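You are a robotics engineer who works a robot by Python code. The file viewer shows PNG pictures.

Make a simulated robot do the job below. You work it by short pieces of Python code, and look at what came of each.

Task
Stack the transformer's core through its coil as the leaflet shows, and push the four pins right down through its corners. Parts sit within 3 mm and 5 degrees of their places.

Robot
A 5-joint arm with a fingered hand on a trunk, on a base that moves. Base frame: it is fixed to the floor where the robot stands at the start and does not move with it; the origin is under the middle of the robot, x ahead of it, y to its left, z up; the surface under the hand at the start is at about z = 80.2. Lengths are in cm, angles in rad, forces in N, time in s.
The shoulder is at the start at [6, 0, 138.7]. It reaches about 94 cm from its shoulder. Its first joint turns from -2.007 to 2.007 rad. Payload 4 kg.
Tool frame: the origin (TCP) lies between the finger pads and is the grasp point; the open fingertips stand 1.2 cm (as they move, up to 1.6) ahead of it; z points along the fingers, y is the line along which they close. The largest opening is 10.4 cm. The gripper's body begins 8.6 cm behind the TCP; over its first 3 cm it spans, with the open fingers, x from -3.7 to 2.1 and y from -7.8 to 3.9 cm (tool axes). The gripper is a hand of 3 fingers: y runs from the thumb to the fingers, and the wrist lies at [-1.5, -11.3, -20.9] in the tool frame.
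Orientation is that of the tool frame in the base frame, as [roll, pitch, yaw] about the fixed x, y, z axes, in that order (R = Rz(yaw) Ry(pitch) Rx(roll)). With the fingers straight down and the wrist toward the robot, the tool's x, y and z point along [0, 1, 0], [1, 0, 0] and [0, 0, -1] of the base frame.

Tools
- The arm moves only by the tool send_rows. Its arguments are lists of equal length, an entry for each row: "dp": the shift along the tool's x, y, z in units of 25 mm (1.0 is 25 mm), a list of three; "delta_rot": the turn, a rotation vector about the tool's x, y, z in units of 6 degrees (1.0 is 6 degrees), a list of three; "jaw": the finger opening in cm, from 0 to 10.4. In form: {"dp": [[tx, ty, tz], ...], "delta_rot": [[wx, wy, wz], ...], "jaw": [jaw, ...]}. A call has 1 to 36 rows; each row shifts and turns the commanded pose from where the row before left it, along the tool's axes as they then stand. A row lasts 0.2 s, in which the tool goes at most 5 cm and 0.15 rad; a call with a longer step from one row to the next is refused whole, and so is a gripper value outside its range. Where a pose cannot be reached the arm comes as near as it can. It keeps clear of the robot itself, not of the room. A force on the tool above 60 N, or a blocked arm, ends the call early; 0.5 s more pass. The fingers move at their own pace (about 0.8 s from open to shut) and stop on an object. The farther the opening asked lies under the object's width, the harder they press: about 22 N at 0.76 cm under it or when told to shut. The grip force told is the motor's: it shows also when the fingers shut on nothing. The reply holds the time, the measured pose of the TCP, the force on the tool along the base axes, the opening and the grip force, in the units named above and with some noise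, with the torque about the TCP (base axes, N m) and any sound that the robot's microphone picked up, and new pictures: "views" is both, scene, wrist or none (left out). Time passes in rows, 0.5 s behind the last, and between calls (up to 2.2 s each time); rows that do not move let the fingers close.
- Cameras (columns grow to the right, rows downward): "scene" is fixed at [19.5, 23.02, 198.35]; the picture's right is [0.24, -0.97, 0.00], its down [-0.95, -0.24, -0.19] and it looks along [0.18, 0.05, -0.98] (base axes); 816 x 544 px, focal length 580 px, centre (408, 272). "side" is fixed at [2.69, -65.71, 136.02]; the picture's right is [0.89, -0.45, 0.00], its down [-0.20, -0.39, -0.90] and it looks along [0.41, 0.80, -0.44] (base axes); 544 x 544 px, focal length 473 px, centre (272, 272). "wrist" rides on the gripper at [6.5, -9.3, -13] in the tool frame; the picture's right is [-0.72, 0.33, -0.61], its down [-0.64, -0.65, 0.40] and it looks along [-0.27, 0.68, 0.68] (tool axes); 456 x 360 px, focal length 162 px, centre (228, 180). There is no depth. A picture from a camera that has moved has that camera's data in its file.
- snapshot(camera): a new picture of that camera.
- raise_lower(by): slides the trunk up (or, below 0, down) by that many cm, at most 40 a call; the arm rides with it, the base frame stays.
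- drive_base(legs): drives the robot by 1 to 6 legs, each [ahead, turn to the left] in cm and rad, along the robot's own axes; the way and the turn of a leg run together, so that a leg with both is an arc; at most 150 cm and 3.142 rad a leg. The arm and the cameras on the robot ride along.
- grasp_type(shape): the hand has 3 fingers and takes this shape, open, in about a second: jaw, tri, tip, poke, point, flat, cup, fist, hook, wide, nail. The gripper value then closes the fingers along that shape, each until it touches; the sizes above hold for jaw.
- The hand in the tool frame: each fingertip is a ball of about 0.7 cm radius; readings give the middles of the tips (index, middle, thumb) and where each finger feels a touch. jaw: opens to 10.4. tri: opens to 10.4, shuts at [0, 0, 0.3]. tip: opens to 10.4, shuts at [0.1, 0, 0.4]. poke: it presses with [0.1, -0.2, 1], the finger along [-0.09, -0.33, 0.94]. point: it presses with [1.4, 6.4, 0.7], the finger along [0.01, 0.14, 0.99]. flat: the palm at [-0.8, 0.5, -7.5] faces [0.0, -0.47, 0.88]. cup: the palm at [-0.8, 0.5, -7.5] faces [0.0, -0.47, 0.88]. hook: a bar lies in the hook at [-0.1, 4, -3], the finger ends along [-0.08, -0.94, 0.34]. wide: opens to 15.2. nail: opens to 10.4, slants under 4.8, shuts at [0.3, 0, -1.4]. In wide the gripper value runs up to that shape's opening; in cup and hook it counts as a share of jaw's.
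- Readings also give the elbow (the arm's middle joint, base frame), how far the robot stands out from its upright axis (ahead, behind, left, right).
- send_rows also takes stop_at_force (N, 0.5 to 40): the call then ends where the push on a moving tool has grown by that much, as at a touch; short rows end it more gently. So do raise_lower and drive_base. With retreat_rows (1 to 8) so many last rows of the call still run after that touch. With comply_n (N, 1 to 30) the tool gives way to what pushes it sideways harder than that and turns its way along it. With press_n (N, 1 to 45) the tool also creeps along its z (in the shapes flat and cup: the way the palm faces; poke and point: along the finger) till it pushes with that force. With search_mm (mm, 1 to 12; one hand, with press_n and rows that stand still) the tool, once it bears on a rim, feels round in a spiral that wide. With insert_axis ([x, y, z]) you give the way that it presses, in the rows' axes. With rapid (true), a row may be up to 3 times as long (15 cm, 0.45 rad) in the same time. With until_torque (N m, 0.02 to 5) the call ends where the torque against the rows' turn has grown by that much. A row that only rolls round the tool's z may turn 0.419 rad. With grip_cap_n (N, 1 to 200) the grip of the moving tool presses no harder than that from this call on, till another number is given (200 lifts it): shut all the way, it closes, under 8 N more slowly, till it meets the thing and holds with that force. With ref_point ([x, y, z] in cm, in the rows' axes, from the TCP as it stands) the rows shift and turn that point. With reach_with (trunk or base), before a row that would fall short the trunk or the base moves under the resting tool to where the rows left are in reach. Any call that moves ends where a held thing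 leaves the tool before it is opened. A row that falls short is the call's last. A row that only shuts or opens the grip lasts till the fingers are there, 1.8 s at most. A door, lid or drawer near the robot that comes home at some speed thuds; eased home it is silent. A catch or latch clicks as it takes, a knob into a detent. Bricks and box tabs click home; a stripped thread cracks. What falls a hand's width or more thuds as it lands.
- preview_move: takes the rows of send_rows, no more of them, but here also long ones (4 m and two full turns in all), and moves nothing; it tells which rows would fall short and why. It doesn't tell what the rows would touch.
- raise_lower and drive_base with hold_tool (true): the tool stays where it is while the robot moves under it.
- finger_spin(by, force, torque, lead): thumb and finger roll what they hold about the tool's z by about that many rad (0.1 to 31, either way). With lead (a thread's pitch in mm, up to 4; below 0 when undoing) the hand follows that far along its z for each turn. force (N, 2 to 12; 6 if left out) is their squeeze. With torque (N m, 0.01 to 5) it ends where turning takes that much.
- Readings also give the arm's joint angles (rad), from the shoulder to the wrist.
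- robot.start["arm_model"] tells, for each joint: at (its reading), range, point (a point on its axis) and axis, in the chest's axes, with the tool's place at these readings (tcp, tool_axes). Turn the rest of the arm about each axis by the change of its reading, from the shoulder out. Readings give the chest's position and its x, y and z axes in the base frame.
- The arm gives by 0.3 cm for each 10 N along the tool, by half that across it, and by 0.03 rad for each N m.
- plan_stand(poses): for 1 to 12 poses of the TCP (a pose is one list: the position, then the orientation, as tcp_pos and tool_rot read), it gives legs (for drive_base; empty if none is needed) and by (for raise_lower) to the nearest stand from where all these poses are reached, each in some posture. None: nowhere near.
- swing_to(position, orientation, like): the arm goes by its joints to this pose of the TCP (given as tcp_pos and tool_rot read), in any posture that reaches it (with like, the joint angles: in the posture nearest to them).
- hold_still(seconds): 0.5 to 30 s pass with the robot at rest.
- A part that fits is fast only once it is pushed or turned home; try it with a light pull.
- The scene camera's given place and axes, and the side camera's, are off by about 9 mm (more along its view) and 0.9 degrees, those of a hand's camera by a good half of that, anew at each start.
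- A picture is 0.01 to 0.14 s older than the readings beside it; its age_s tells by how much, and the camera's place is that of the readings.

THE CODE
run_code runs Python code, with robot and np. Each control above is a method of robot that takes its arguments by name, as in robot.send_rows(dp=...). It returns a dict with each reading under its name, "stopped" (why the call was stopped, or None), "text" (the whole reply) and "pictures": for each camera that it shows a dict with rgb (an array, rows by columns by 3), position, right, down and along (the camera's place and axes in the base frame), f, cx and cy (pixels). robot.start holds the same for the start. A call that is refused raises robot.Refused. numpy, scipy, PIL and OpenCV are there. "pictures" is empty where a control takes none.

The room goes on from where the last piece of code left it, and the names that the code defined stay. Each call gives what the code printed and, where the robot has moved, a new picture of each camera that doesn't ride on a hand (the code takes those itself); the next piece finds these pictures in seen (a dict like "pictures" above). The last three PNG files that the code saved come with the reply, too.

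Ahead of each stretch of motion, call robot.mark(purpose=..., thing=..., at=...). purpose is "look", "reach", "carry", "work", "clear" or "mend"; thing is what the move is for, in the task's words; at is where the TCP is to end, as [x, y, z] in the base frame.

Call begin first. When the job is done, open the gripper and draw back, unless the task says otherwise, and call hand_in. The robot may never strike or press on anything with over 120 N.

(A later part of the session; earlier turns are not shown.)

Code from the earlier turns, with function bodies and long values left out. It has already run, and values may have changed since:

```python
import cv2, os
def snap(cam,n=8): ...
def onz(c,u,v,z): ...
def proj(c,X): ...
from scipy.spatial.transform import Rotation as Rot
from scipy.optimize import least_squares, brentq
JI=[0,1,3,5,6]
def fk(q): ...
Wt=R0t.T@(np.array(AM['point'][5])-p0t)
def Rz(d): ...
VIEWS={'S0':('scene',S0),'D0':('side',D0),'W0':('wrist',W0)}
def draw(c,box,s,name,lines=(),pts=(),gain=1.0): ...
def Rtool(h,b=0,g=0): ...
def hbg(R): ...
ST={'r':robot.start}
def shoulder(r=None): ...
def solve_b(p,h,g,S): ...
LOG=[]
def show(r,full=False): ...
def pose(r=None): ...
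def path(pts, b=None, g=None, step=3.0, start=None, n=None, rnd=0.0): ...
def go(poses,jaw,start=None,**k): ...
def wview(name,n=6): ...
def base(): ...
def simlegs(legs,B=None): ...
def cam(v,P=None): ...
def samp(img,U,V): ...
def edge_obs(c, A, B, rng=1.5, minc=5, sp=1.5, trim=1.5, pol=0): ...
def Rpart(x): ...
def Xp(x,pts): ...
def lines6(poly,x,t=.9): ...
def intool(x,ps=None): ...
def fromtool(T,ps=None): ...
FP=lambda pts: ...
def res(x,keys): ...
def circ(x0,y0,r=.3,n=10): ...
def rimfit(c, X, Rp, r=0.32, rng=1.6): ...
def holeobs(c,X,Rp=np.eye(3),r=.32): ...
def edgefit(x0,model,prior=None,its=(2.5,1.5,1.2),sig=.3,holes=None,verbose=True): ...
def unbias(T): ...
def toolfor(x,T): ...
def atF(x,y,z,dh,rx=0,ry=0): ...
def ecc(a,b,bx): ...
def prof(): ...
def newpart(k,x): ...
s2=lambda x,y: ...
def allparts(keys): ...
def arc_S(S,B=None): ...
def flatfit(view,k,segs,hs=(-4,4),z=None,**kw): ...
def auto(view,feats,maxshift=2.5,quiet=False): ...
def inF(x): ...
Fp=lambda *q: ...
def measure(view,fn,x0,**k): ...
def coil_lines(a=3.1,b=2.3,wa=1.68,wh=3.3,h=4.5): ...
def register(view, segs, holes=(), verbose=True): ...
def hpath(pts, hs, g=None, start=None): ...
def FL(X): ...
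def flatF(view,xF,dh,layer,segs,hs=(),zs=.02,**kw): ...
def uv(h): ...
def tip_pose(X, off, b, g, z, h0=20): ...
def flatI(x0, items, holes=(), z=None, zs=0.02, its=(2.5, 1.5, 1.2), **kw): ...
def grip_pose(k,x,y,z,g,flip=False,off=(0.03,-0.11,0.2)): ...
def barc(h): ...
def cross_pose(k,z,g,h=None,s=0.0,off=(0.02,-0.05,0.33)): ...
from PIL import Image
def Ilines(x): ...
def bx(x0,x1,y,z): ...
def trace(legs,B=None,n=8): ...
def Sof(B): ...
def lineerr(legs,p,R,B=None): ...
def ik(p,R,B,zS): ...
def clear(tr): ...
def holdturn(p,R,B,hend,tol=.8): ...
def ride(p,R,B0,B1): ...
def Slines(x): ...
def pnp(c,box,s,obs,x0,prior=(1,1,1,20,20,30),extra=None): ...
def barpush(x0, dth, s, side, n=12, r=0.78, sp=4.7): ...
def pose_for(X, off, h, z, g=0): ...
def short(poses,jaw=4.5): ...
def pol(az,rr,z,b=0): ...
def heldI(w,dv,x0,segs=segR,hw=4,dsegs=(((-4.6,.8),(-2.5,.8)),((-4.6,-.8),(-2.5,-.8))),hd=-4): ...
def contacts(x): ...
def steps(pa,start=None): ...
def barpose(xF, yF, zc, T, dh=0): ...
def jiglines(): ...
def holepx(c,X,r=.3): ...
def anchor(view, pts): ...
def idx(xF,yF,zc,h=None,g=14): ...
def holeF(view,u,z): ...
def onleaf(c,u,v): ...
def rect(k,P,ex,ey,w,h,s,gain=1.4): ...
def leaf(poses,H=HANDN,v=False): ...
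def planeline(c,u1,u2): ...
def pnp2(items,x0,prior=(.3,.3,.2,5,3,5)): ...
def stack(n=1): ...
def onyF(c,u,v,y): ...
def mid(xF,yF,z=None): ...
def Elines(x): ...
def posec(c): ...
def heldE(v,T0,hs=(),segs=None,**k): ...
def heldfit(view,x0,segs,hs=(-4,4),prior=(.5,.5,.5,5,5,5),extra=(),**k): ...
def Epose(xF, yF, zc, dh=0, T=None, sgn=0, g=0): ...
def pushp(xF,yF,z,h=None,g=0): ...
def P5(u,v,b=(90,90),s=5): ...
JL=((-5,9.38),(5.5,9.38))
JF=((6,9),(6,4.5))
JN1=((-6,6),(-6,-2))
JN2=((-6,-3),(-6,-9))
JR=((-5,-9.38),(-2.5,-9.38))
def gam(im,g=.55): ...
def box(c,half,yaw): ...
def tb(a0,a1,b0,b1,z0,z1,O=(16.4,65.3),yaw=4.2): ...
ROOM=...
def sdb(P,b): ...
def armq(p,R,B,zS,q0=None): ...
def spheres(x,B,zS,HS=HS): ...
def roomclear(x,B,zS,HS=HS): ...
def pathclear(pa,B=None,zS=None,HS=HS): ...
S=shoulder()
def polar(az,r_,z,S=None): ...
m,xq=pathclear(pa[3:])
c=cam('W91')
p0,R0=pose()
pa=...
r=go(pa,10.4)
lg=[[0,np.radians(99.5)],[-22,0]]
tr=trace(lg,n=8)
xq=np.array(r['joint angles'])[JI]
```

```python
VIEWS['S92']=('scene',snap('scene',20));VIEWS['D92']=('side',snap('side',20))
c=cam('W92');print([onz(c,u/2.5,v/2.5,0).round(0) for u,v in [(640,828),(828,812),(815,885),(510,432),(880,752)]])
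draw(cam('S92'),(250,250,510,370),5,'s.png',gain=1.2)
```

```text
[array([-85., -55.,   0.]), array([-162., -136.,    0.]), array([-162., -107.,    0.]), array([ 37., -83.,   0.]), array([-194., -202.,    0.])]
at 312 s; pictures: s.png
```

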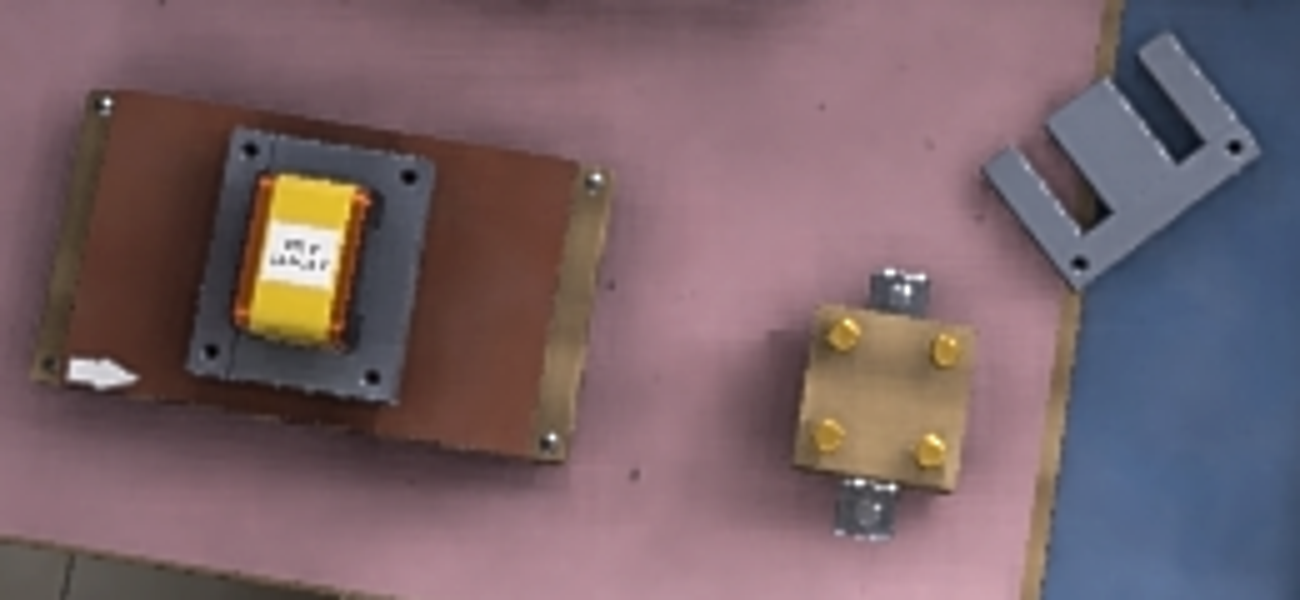

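```python
robot.mark(purpose='mend',thing='fallen I bar of the core',at=[4,59,58])
r=show(robot.drive_base(legs=[[0,float(np.radians(99.5))],[-22,0]]))
xq=np.array(r['joint angles'])[JI];mc=min([roomclear(xq,base(),z_) for z_ in range(140,50,-5)]);print(mc,base())
if mc[0]>3.5:
    r=show(robot.raise_lower(by=-40))
    wview('W93',10);Image.fromarray(gam(draw(cam('W93'),(0,0,456,360),2.5,None),.6)).save('w.png')
```

```text
stop: None | t 317.8 tcp [3.33, 58.69, 96.74] hbg [37.77  0.06  0.15] F [0.8, -0.5, 0.6] T [0.0, 0.01, 0.02] open 9.32 grip 0.0
   q [-0.56, 1.208, 0.0, 2.271, 0.0, -0.984, 0.0] base [-30.36, 34.64, 0.099] S [-24.33  35.23 143.91] tips [[-0.03, 5.77, 0.17], [-0.91, -0.45, -4.61], [0.0, -6.01, 0.06]] {}
(np.float64(6.5), 'top', 17) [-30.29  34.64   5.73]
stop: None | t 323.7 tcp [3.08, 58.62, 56.84] hbg [37.77  0.    0.03] F [0.5, -1.0, -0.9] T [-0.01, 0.0, 0.01] open 9.32 grip 0.0
   q [-0.56, 1.213, 0.0, 2.267, 0.0, -0.986, 0.0] base [-30.35, 34.64, 0.099] S [-24.48  35.34 104.09] tips [[-0.03, 5.77, 0.17], [-0.91, -0.45, -4.61], [0.0, -6.01, 0.06]] {}
at 324 s; pictures: scene, side, w.png
```

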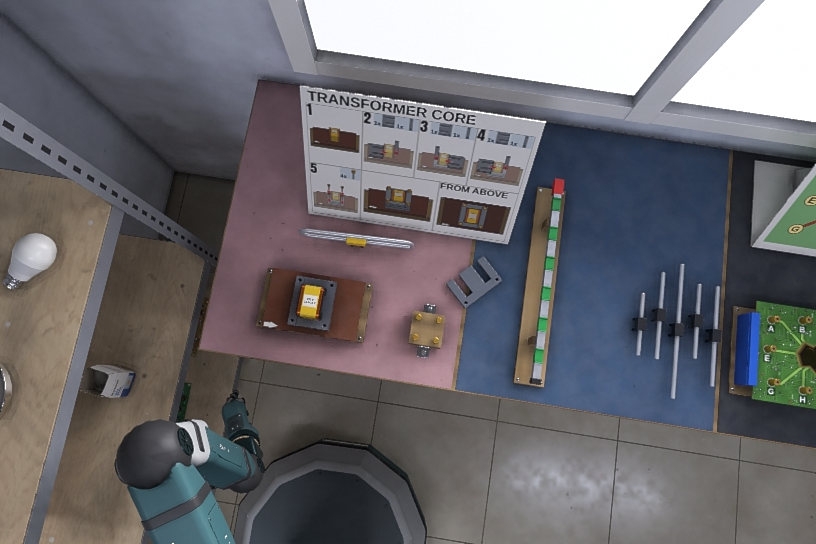

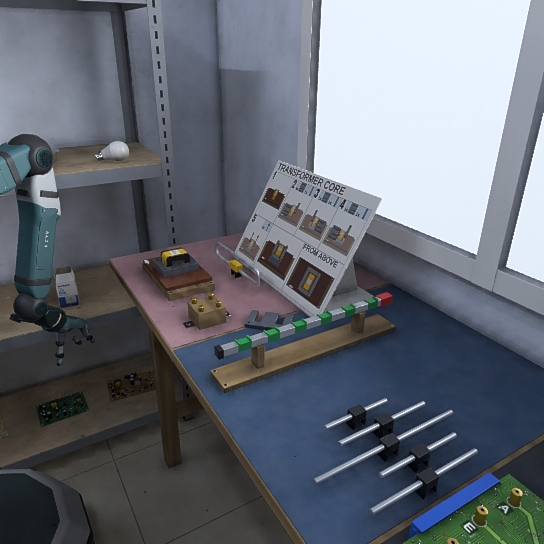

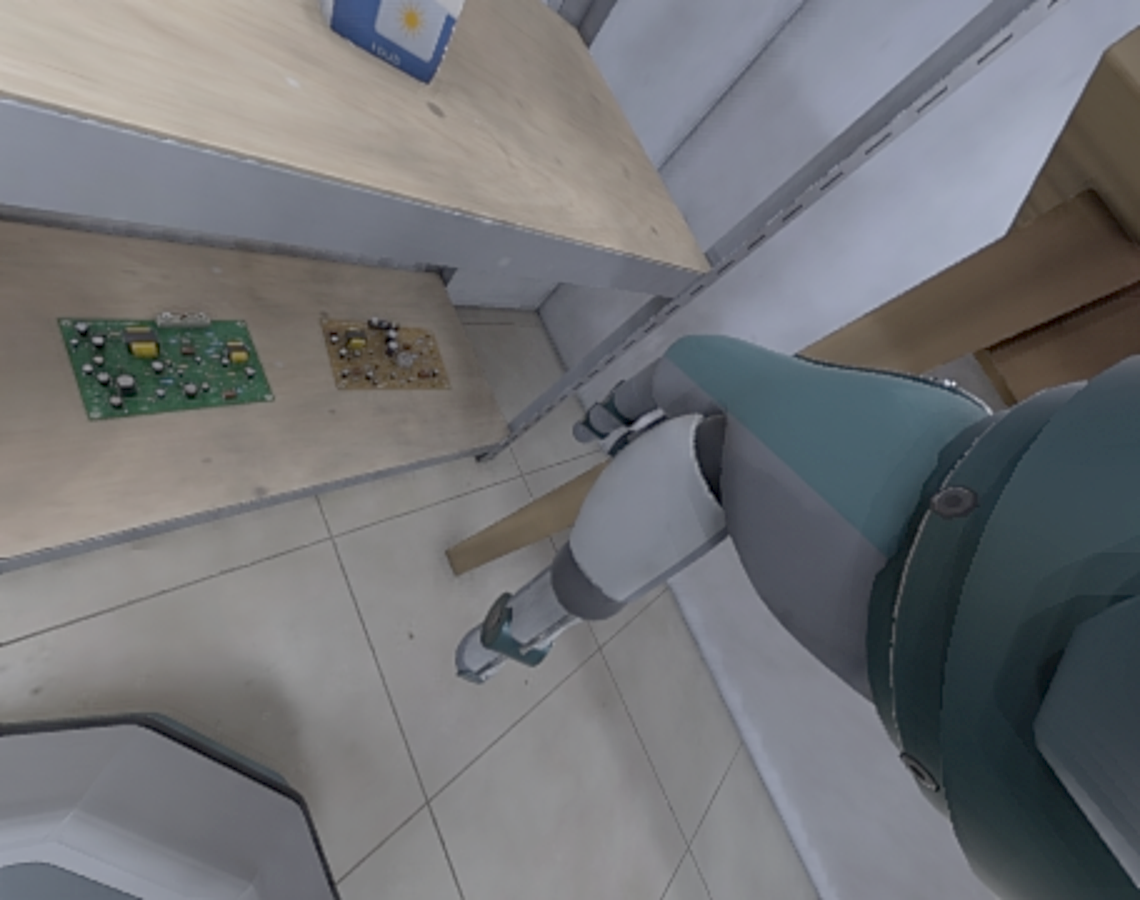

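```python
wview('W93',30)
Image.fromarray(gam(draw(cam('W93'),(110,100,300,280),6,None),.6)).save('w.png')
def floormap(v,z=0.3,x0=-30,x1=90,y0=10,y1=125,s=6):
    c=cam(v);xs=np.arange(x1,x0,-1/s);ys=np.arange(y1,y0,-1/s);X,Y=np.meshgrid(xs,ys,indexing='ij')
    P=np.c_[X.ravel(),Y.ravel(),np.full(X.size,z)];uv=proj(c,P);ok=(P-c['position'])@c['along']>1;uv[~ok]=-10
    im=cv2.remap(c['rgb'],(uv[:,0]-.5).reshape(X.shape).astype(np.float32),(uv[:,1]-.5).reshape(X.shape).astype(np.float32),cv2.INTER_CUBIC);im=gam(im,.6).copy()
    for x_ in range(int(np.ceil(x0/10)*10),x1,10):
        for y_ in range(int(np.ceil(y0/10)*10),y1,10):
            u=(int((y1-y_)*s),int((x1-x_)*s));cv2.circle(im,u,1,(255,0,0),-1)
            if x_%20==0 and y_%20==0: cv2.putText(im,f'{x_},{y_}',(u[0]+2,u[1]-2),0,.35,(255,0,0))
    return im
VIEWS['D93']=('side',snap('side',20));VIEWS['S93']=('scene',snap('scene',20))
Image.fromarray(np.hstack([floormap('W93'),floormap('D93')])).save('f.png')
```

```text
at 329 s; pictures: w.png, f.png
```

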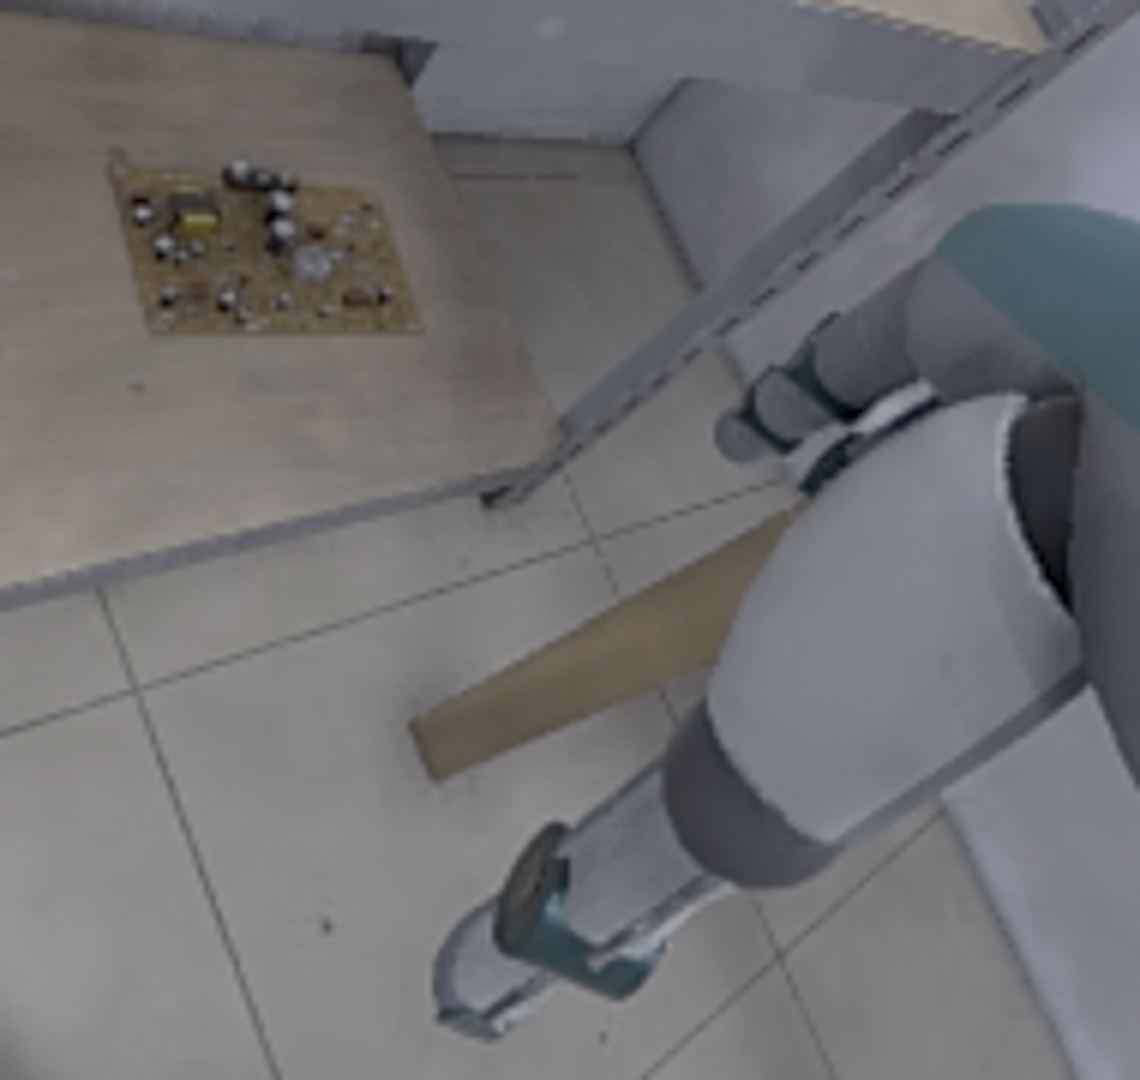

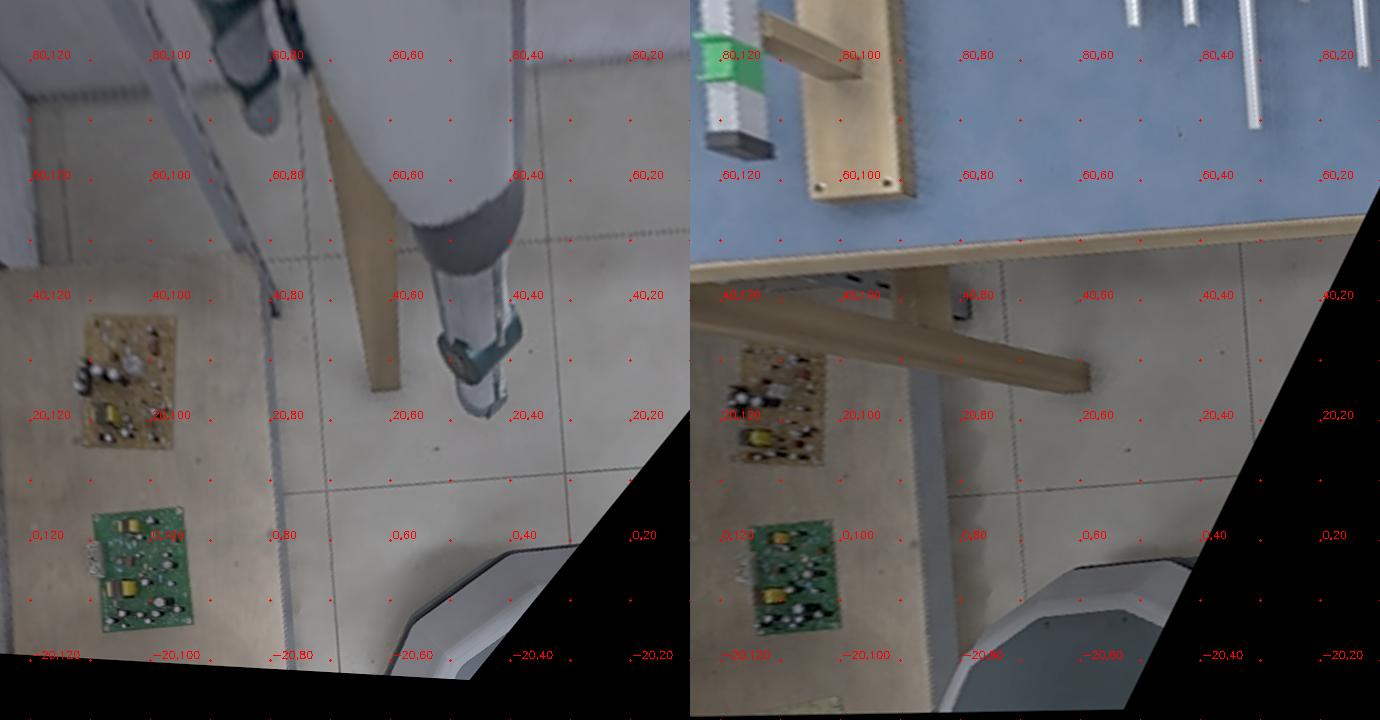

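```python
for i in (75,76,77): print(LOG[i]['time'],LOG[i]['tcp_pos'],LOG[i]['robot x, y, heading'])
p0,R0=pose();tg=polar(40,44,45)
pa=path([tg],b=0,g=0,n=6);print(tg,steps(pa),short(pa,10.4));m,xq=pathclear(pa);print(m,min([roomclear(xq,base(),z_) for z_ in range(104,60,-4)]))
robot.mark(purpose='mend',thing='fallen I bar of the core',at=[round(tg[0],1),round(tg[1],1),8])
if m[0]>3:
    r=go(pa,10.4)
    r=show(robot.raise_lower(by=-37))
    wview('W94',20);Image.fromarray(gam(draw(cam('W94'),(0,0,456,360),2.8,None),.55)).save('w.png')
```

```text
173.7 [38.26, 57.28, 83.99] [-21.21, 33.13, -1.213]
174.8 [38.12, 57.45, 86.25] [-21.21, 33.13, -1.213]
178.6 [30.32, 63.45, 86.34] [5.94, 4.24, -0.422]
[ 9.23 63.62 45.  ] (6, np.float64(3.06), np.float64(0.001)) None
(np.float64(8.9), 'sh2', 21, np.float64(0.0)) (np.float64(8.2), 'top', 5)
stop: None | t 332.3 tcp [9.28, 63.62, 44.91] hbg [37.94  0.17  0.09] F [0.4, 0.5, 0.2] T [0.0, 0.02, 0.0] open 9.32 grip 0.1
   q [-0.564, 1.538, 0.0, 1.745, 0.0, -0.785, 0.003] base [-30.35, 34.64, 0.099] S [-24.47  35.35 104.09] tips [[-0.03, 5.77, 0.17], [-0.91, -0.45, -4.61], [0.0, -6.01, 0.06]] {"joints allow a turn about the tool's z of": [0.0, 0.0]}
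   err pos [ 0.05 -0.   -0.09] rot(deg) [ 0.08  0.18 -0.1 ] con 0.0028
stop: None | t 337.6 tcp [9.22, 63.51, 8.19] hbg [37.94  0.17 -0.02] F [-0.7, -0.4, -0.1] T [-0.02, 0.02, 0.02] open 9.32 grip 0.0
   q [-0.564, 1.529, 0.0, 1.758, 0.0, -0.791, 0.003] base [-30.35, 34.64, 0.099] S [-24.48  35.27  67.03] tips [[-0.03, 5.77, 0.17], [-0.91, -0.45, -4.61], [0.0, -6.01, 0.06]] {}
at 338 s; pictures: scene, side, w.png
```

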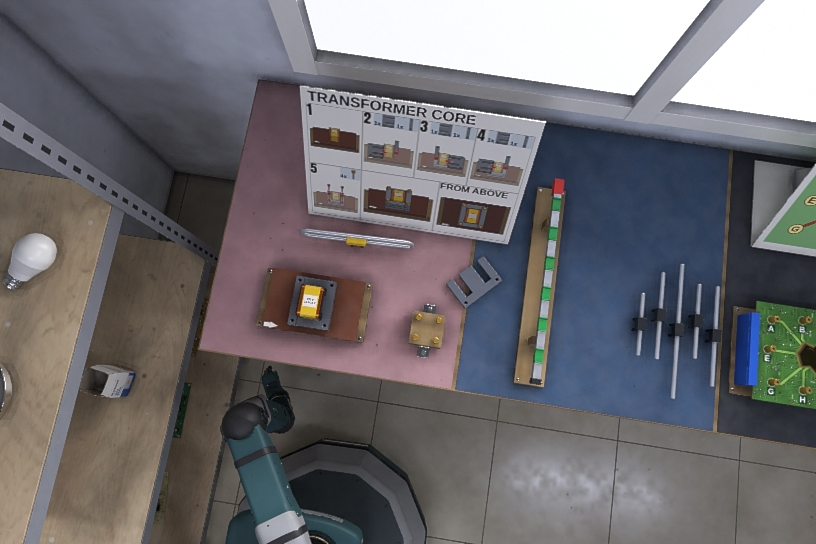

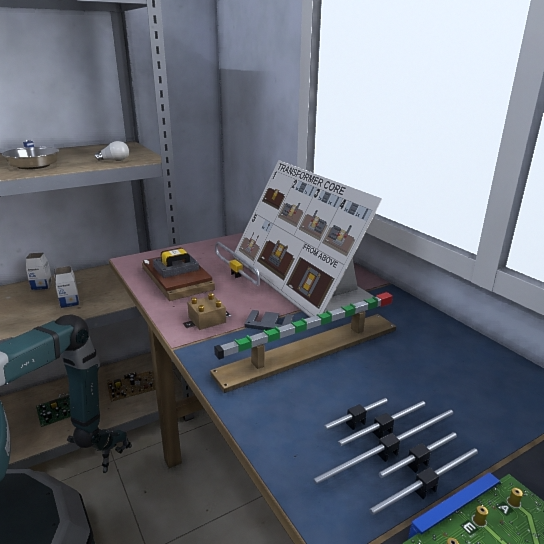

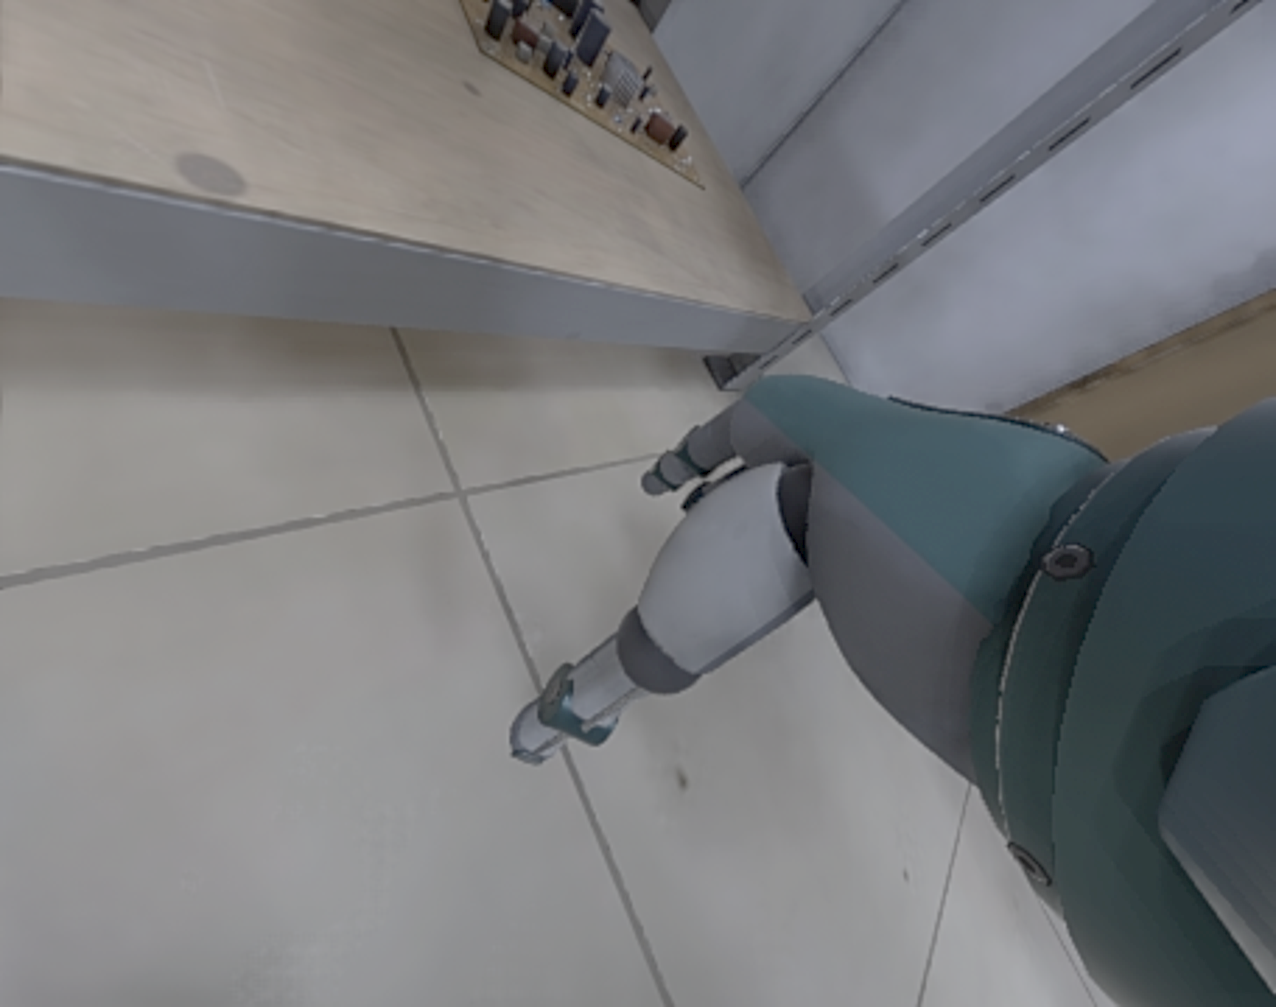

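```python
Image.fromarray(np.hstack([floormap('W94'),floormap('S93')])).save('f.png')
# shelf front edge from two views
def planeof(v,a,b,s):
    c=cam(v);r1=onz(c,a[0]/s,a[1]/s,0)-c['position'];r2=onz(c,b[0]/s,b[1]/s,0)-c['position'];n=np.cross(r1,r2);return n/np.linalg.norm(n),c['position']
for nm,A_,B_ in (('top',((0,158),(800,320)),((0,558),(500,443))),('bottom',((0,298),(700,349)),((0,572),(480,456)))):
    n1,c1=planeof('W94',*A_,2.8);n2,c2=planeof('W93',*B_,2.5)
    print(nm,[np.linalg.solve(np.array([n1,n2,[1,0,0]]),[n1@c1,n2@c2,x_]).round(1) for x_ in (0,30)])
print(cam('W94')['position'])
```

```text
top [array([ 0. , 76. ,  9.9]), array([30. , 77.8, 10.4])]
bottom [array([ 0. , 75.7,  5.8]), array([30. , 77.4,  6.7])]
[-1.97 62.1  21.74]
at 338 s; pictures: f.png
```

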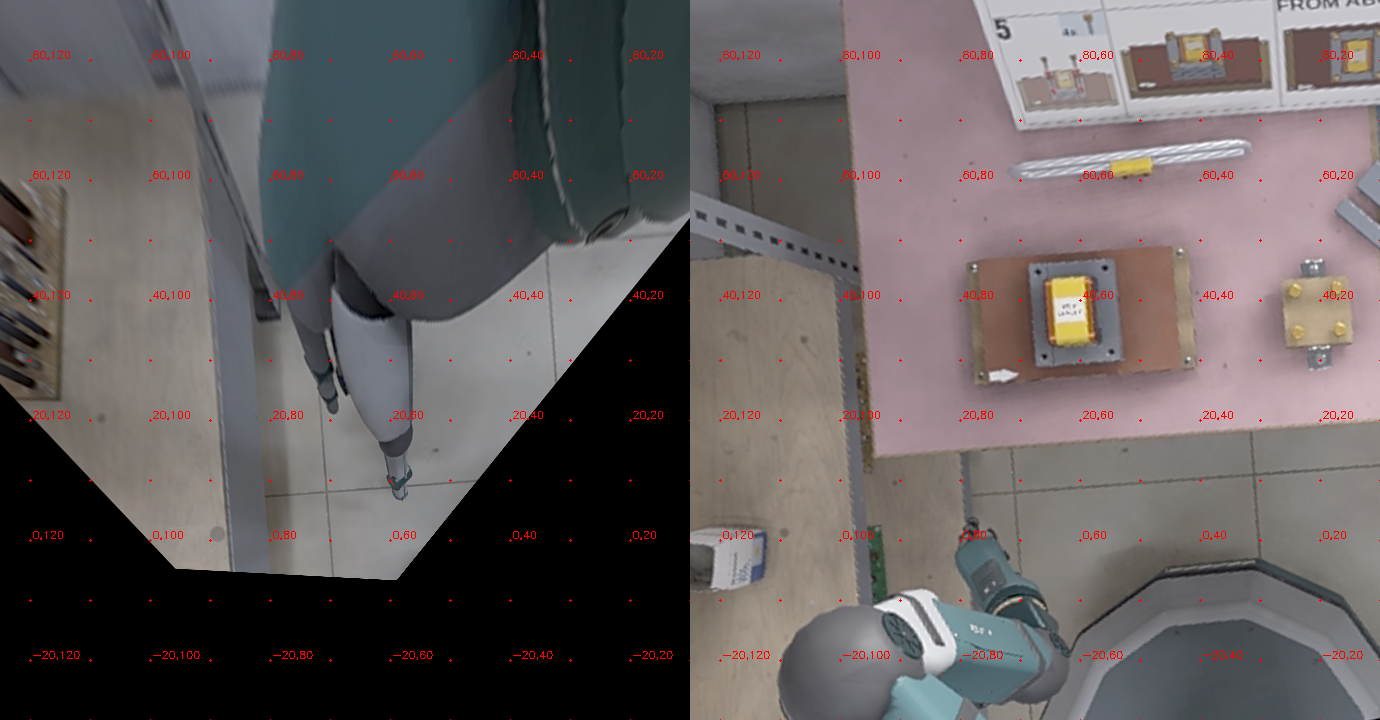

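```python
ROOM['sh1']=tb(-90,41,-.3,40,5.8,10.3,(0,76),4.2)
pa=path([polar(25,42,14),polar(8,42,19),polar(-8,43,22)],b=0,g=0,n=14,rnd=4);print(steps(pa),short(pa,10.4));m,xq=pathclear(pa);print(m,xq)
robot.mark(purpose='mend',thing='fallen I bar of the core',at=pa[-1][0].round(1).tolist())
if m[0]>2.5 and short(pa,10.4) is None:
    r=go(pa,10.4)
    wview('W95',20);Image.fromarray(gam(draw(cam('W95'),(0,0,456,360),2.8,None),.55)).save('w.png')
    Image.fromarray(floormap('W95',y0=-30)).save('f.png')
```

```text
(14, np.float64(3.62), np.float64(0.08)) None
(np.float64(3.4), 'top', 5, np.float64(0.0)) [ 0.27  1.12  2.14 -0.77 -0.  ]
stop: None | t 343.3 tcp [18.15, 29.34, 21.92] hbg [-9.79  0.   -0.03] F [-0.4, 1.0, 0.4] T [0.01, 0.02, 0.0] open 9.32 grip 0.0
   q [0.271, 1.121, 0.0, 2.14, 0.0, -0.766, 0.0] base [-30.35, 34.64, 0.099] S [-24.47  35.24  67.08] tips [[-0.03, 5.77, 0.17], [-0.91, -0.45, -4.61], [0.0, -6.01, 0.06]] {"joints allow a turn about the tool's z of": [0.0, 0.0]}
   err pos [ 0.05  0.06 -0.08] rot(deg) [-0.01 -0.03  0.22] con 0.0014
at 344 s; pictures: scene, side, w.png, f.png
```

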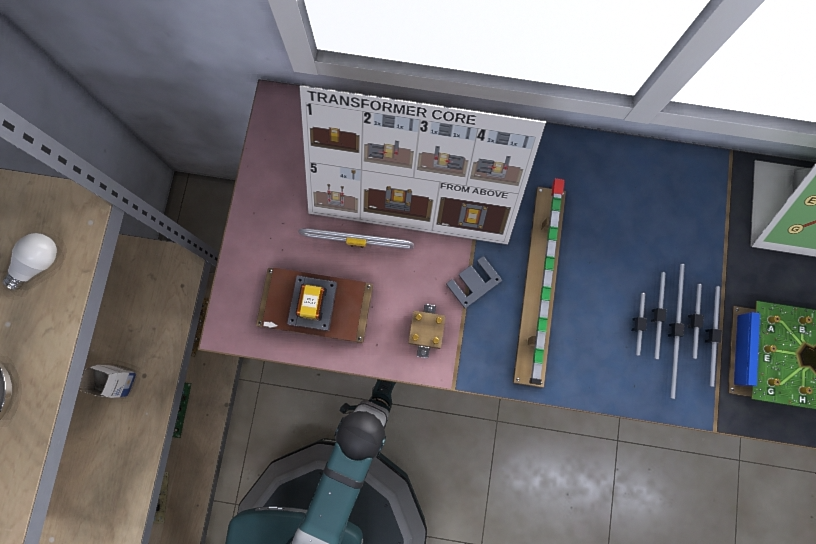

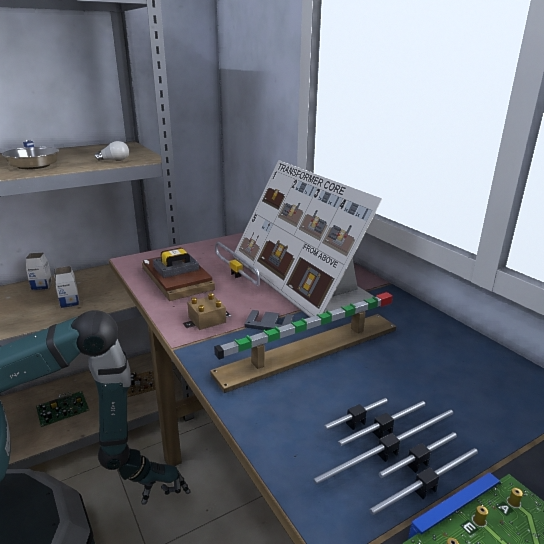

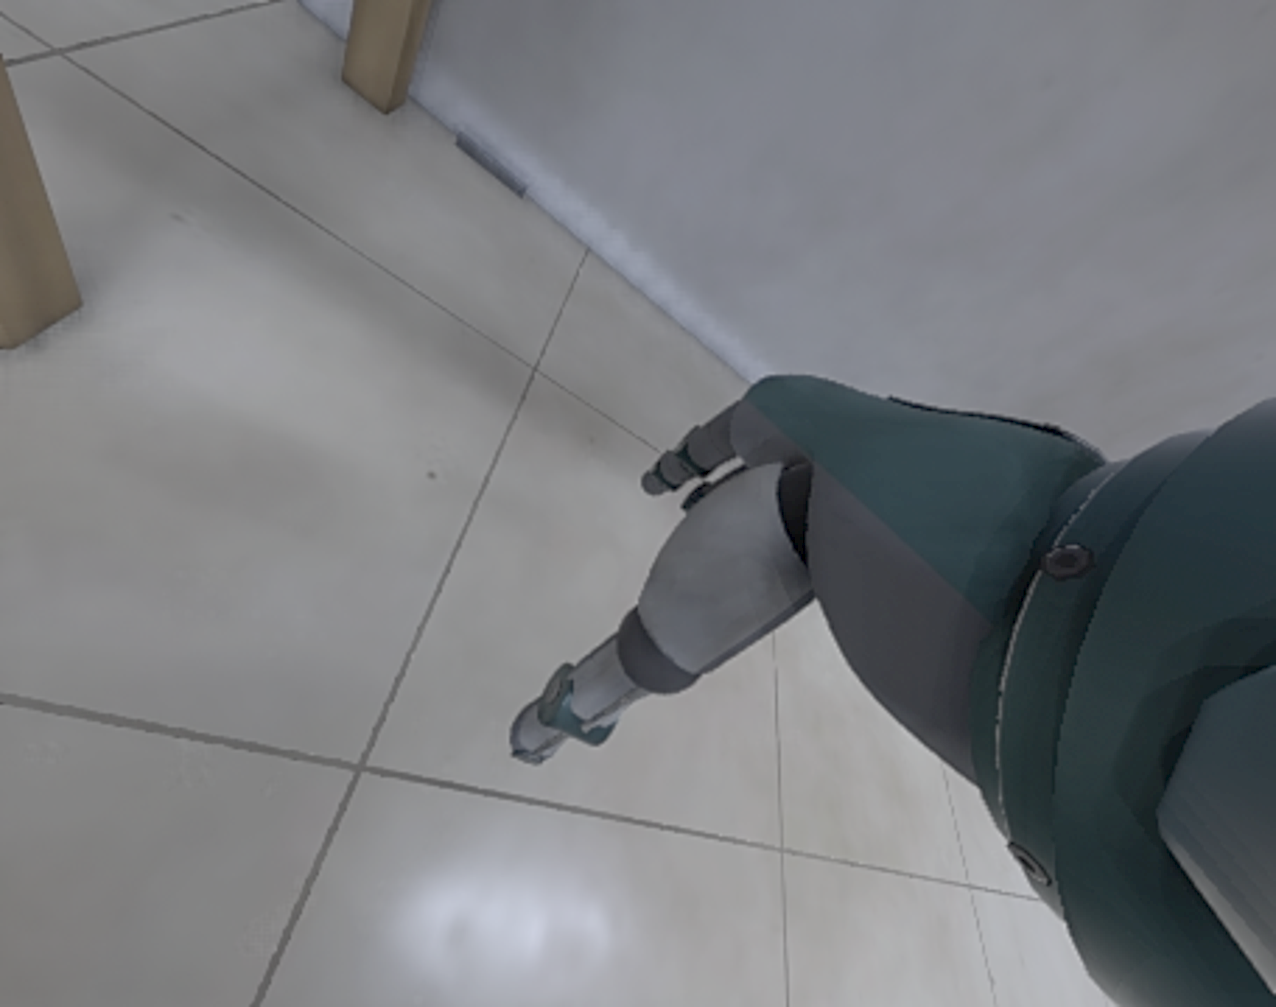

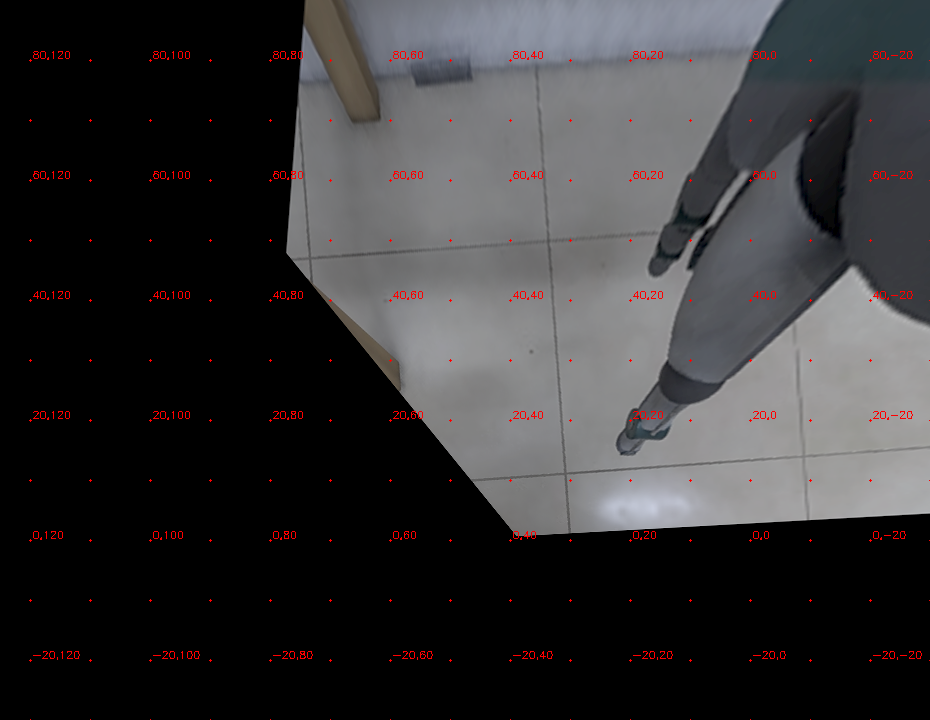

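```python
wview('W95',40);c=cam('W95')
Image.fromarray(gam(draw(c,(115,10,215,100),11,None,gain=1.4),.8)).save('w.png')
Image.fromarray(gam(draw(cam('W93'),(300,0,456,180),6,None,gain=1.4),.7)).save('d.png')
print(c['position'])
```

```text
[ 9.63 36.78 35.69]
at 347 s; pictures: w.png, d.png
```

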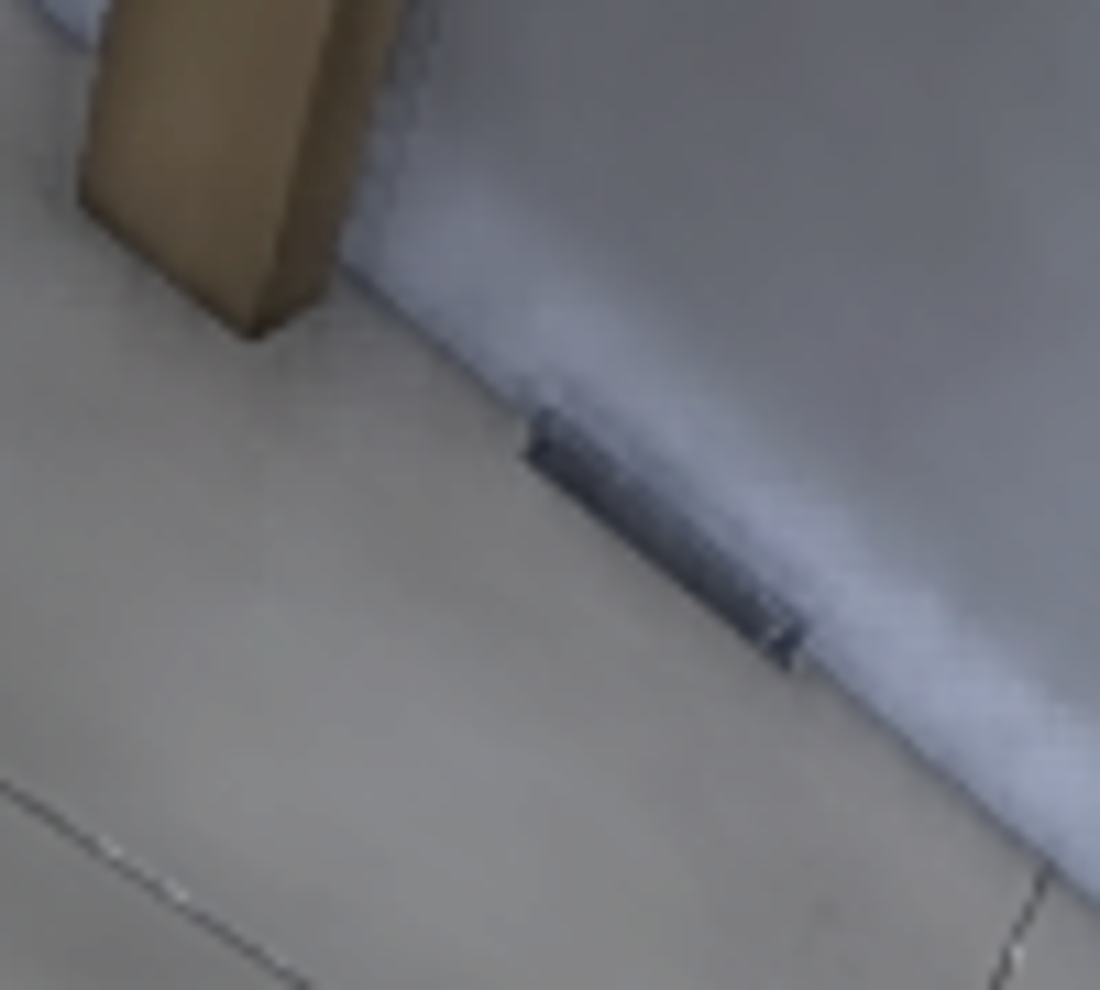

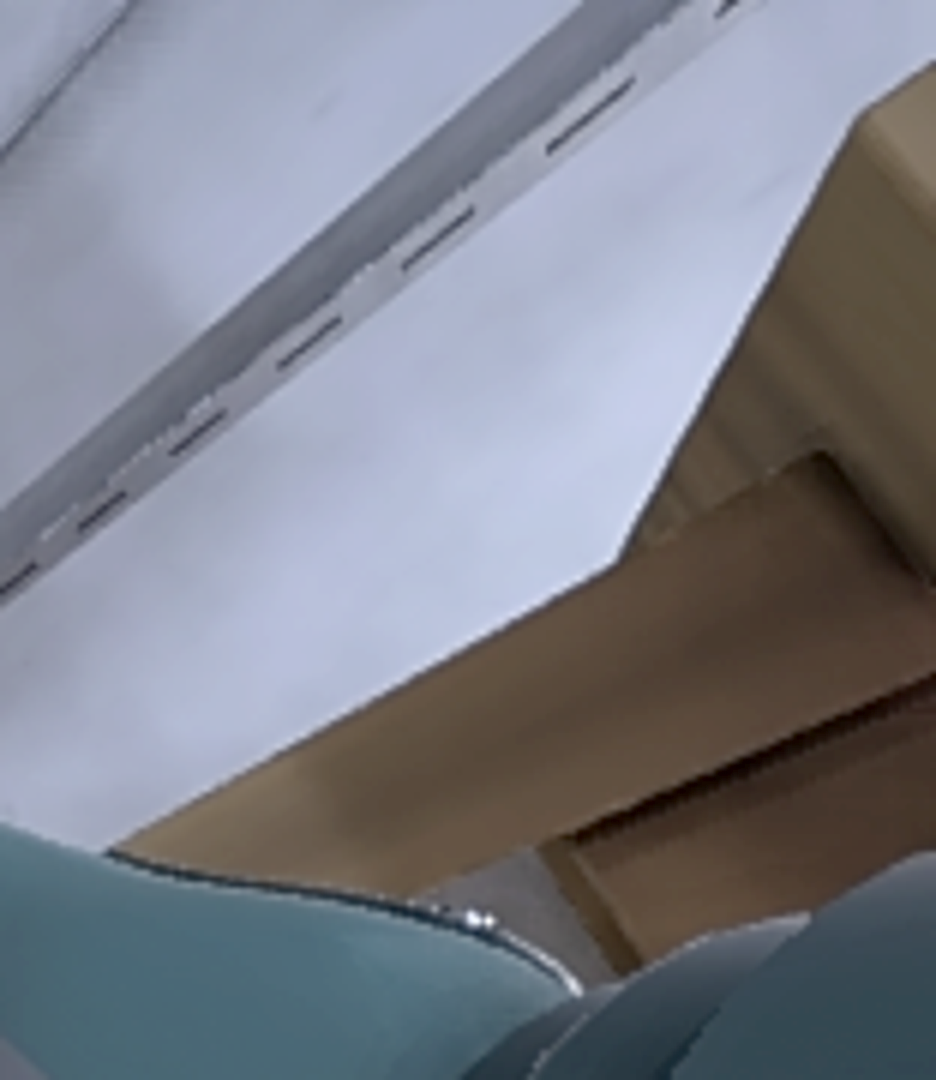

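```python
c=cam('W95');Q=lambda u,v:(115+u/11,10+v/11)
print('bar foot',onz(c,*Q(522,458),0),onz(c,*Q(790,672),0),'wall',onz(c,*Q(345,265),0),onz(c,*Q(1100,905),0),'far leg',onz(c,*Q(78,205),0),onz(c,*Q(255,342),0),onz(c,*Q(325,300),0))
def onx(c,u,v,x):
    d=onz(c,u,v,c['position'][2]-1)-c['position'];d=d*np.sign(d@c['along']);return c['position']+d*(x-c['position'][0])/d[0]
print('top of dark face',onx(c,*Q(540,412),75.9),onx(c,*Q(808,625),76.6),'spots',onx(c,*Q(775,635),76.5),onx(c,*Q(540,445),76))
c=cam('W93');Q=lambda u,v:(300+u/6,v/6)
print('apron',[onx(c,*Q(*q),25.5) for q in [(580,845),(645,965),(540,845),(820,450)]],onx(c,*Q(862,112),16.5))
```

```text
bar foot [76.15 55.94  0.  ] [77.41 46.33  0.  ] wall [77.86 62.86  0.  ] [80.   33.44  0.  ] far leg [70.15 66.63  0.  ] [70.77 61.88  0.  ] [75.36 62.18  0.  ]
top of dark face [75.9  55.83  1.73] [76.6  46.38  2.15] spots [76.5  47.12  1.13] [76.   55.54  0.84]
apron [array([25.5 , 57.86, 71.68]), array([25.5 , 54.77, 71.48]), array([25.5 , 58.23, 71.12]), array([25.5 , 63.29, 77.73])] [16.5  65.63 77.85]
at 347 s; pictures: none, as the robot has not moved
```

```python
ROOM['top']=tb(0,62,-200,0,77.5,80.3);ROOM['apron']=tb(8,60,-200,-3,70.5,78);ROOM['leg2']=tb(53,58.5,-8,-2,0,77);ROOM['wall']=tb(60.8,70,-200,60,0,200);ROOM['stretch']=tb(12,58,-8,-3,14,21)
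B0=base();lg=[arc_S((2,33.5))];B1=simlegs(lg);print(lg,B1,clear(trace(lg)))
tg=np.array([64,44,12.]);q,_=ride(tg,np.eye(3),B1,B0);q[2]+=14;print(q)
pa=path([q],b=0,g=0,n=8);print(steps(pa),short(pa,10.4));m,xq=pathclear(pa);print(m,xq)
print(min([roomclear(xq,B0,z_) for z_ in np.arange(67,52,-2)]),[roomclear(xq,B_,53) for B_ in trace(lg)])
print(ride(*pa[-1],B0,B1)[0],hbg(ride(*pa[-1],B0,B1)[1]))
```

```text
[array([26.55, -0.23])] [-3.94 34.27 -7.38] [5.08 5.17]
[33.53 59.55 26.  ]
(8, np.float64(5.57), np.float64(0.095)) None
(np.float64(-3.5), 'leg', 23, np.float64(0.0)) [-0.27  1.16  1.53 -0.19 -0.  ]
(np.float64(-4.3), 'stretch', 21) [(np.float64(-4.3), 'stretch', 21), (np.float64(-3.9), 'leg', 25), (np.float64(-1.3), 'leg', 24), (np.float64(1.3), 'stretch', 24), (np.float64(2.0), 'stretch', 24), (np.float64(1.2), 'apron', 5), (np.float64(0.9), 'apron', 5), (np.float64(0.9), 'apron', 5), (np.float64(0.9), 'apron', 5)]
[64. 44. 26.] [ 8.25  0.   -0.  ]
at 349 s; pictures: scene, side
```

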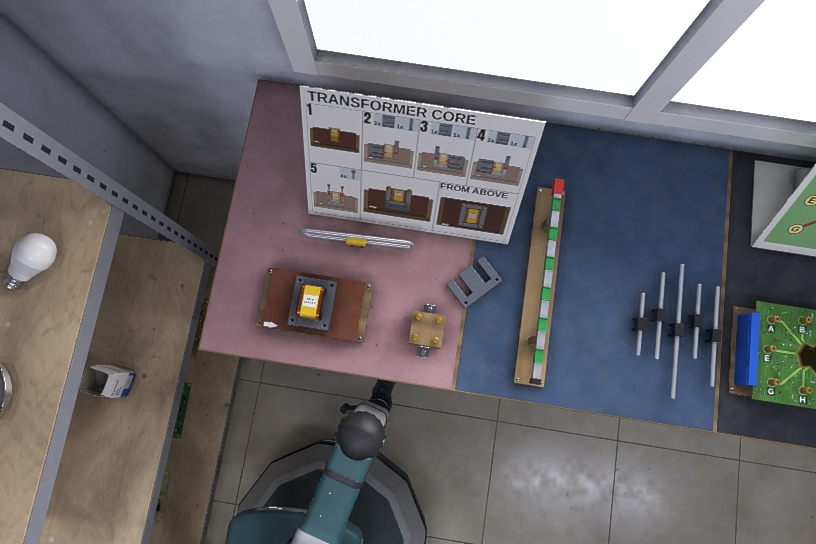

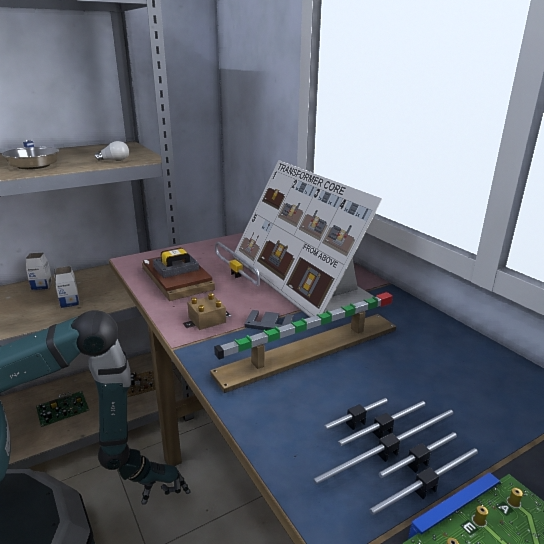

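```python
B0=base();lg=[arc_S((0,35))];B1=simlegs(lg);print(lg,B1,clear(trace(lg)))
tg=polar(8,66,26)
pa=path([tg],b=0,g=0,n=10);print(steps(pa),short(pa,10.4));m,xq=pathclear(pa);print(m,xq)
print(min([roomclear(xq,B0,z_) for z_ in np.arange(67,49,-2)]),[roomclear(xq,B_,50) for B_ in trace(lg)])
print(ride(*pa[-1],B0,B1)[0],hbg(ride(*pa[-1],B0,B1)[1]))
for X,h,g in [((70,50,.5),10,0),((66,49,.5),10,0),((71,49,2),12,-10),((66,49,6),10,0)]:
    S1=np.r_[Sof(B1)[0],50];p=np.array(X,float);R=Rtool(h,solve_b(p,h,g,S1),g);x_,e=armq(p,R,B1,50);print(X,hbg(R),x_,e,roomclear(x_,B1,50))
print(Rtool(0,0,10)[:,2])
```

```text
[array([24.48, -0.15])] [-5.98 35.29 -2.75] [5.07 6.68]
(10, np.float64(3.62), np.float64(0.041)) None
(np.float64(3.6), 'top', 5, np.float64(0.0)) [-0.02  1.22  1.38 -0.1  -0.  ]
(np.float64(3.6), 'top', 5) [(np.float64(4.8), 'leg', 24), (np.float64(6.8), 'leg', 24), (np.float64(8.2), 'stretch', 24), (np.float64(8.5), 'apron', 5), (np.float64(7.0), 'apron', 5), (np.float64(6.0), 'apron', 5), (np.float64(5.7), 'apron', 5), (np.float64(5.7), 'apron', 5), (np.float64(5.7), 'apron', 5)]
[66.   34.42 26.  ] [-1.8  0.  -0. ]
(70, 50, 0.5) [10.    0.63 -0.  ] [-0.24  1.6   0.82  0.08  0.02] 0.0021533919087224408 (np.float64(1.3), 'wall', 17)
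(66, 49, 0.5) [10.    0.49 -0.  ] [-0.23  1.48  1.11 -0.09  0.01] 0.002216700802244454 (np.float64(3.9), 'stretch', 24)
(71, 49, 2) [ 12.    -1.76 -10.  ] [-0.22  1.54  0.99 -0.21 -0.04] 0.0021860569344884805 (np.float64(0.9), 'wall', 15)
(66, 49, 6) [10.    0.49 -0.  ] [-0.23  1.32  1.25 -0.08  0.01] 0.0023070239456030096 (np.float64(3.9), 'stretch', 24)
[-0.17  0.   -0.98]
at 351 s; pictures: scene, side
```

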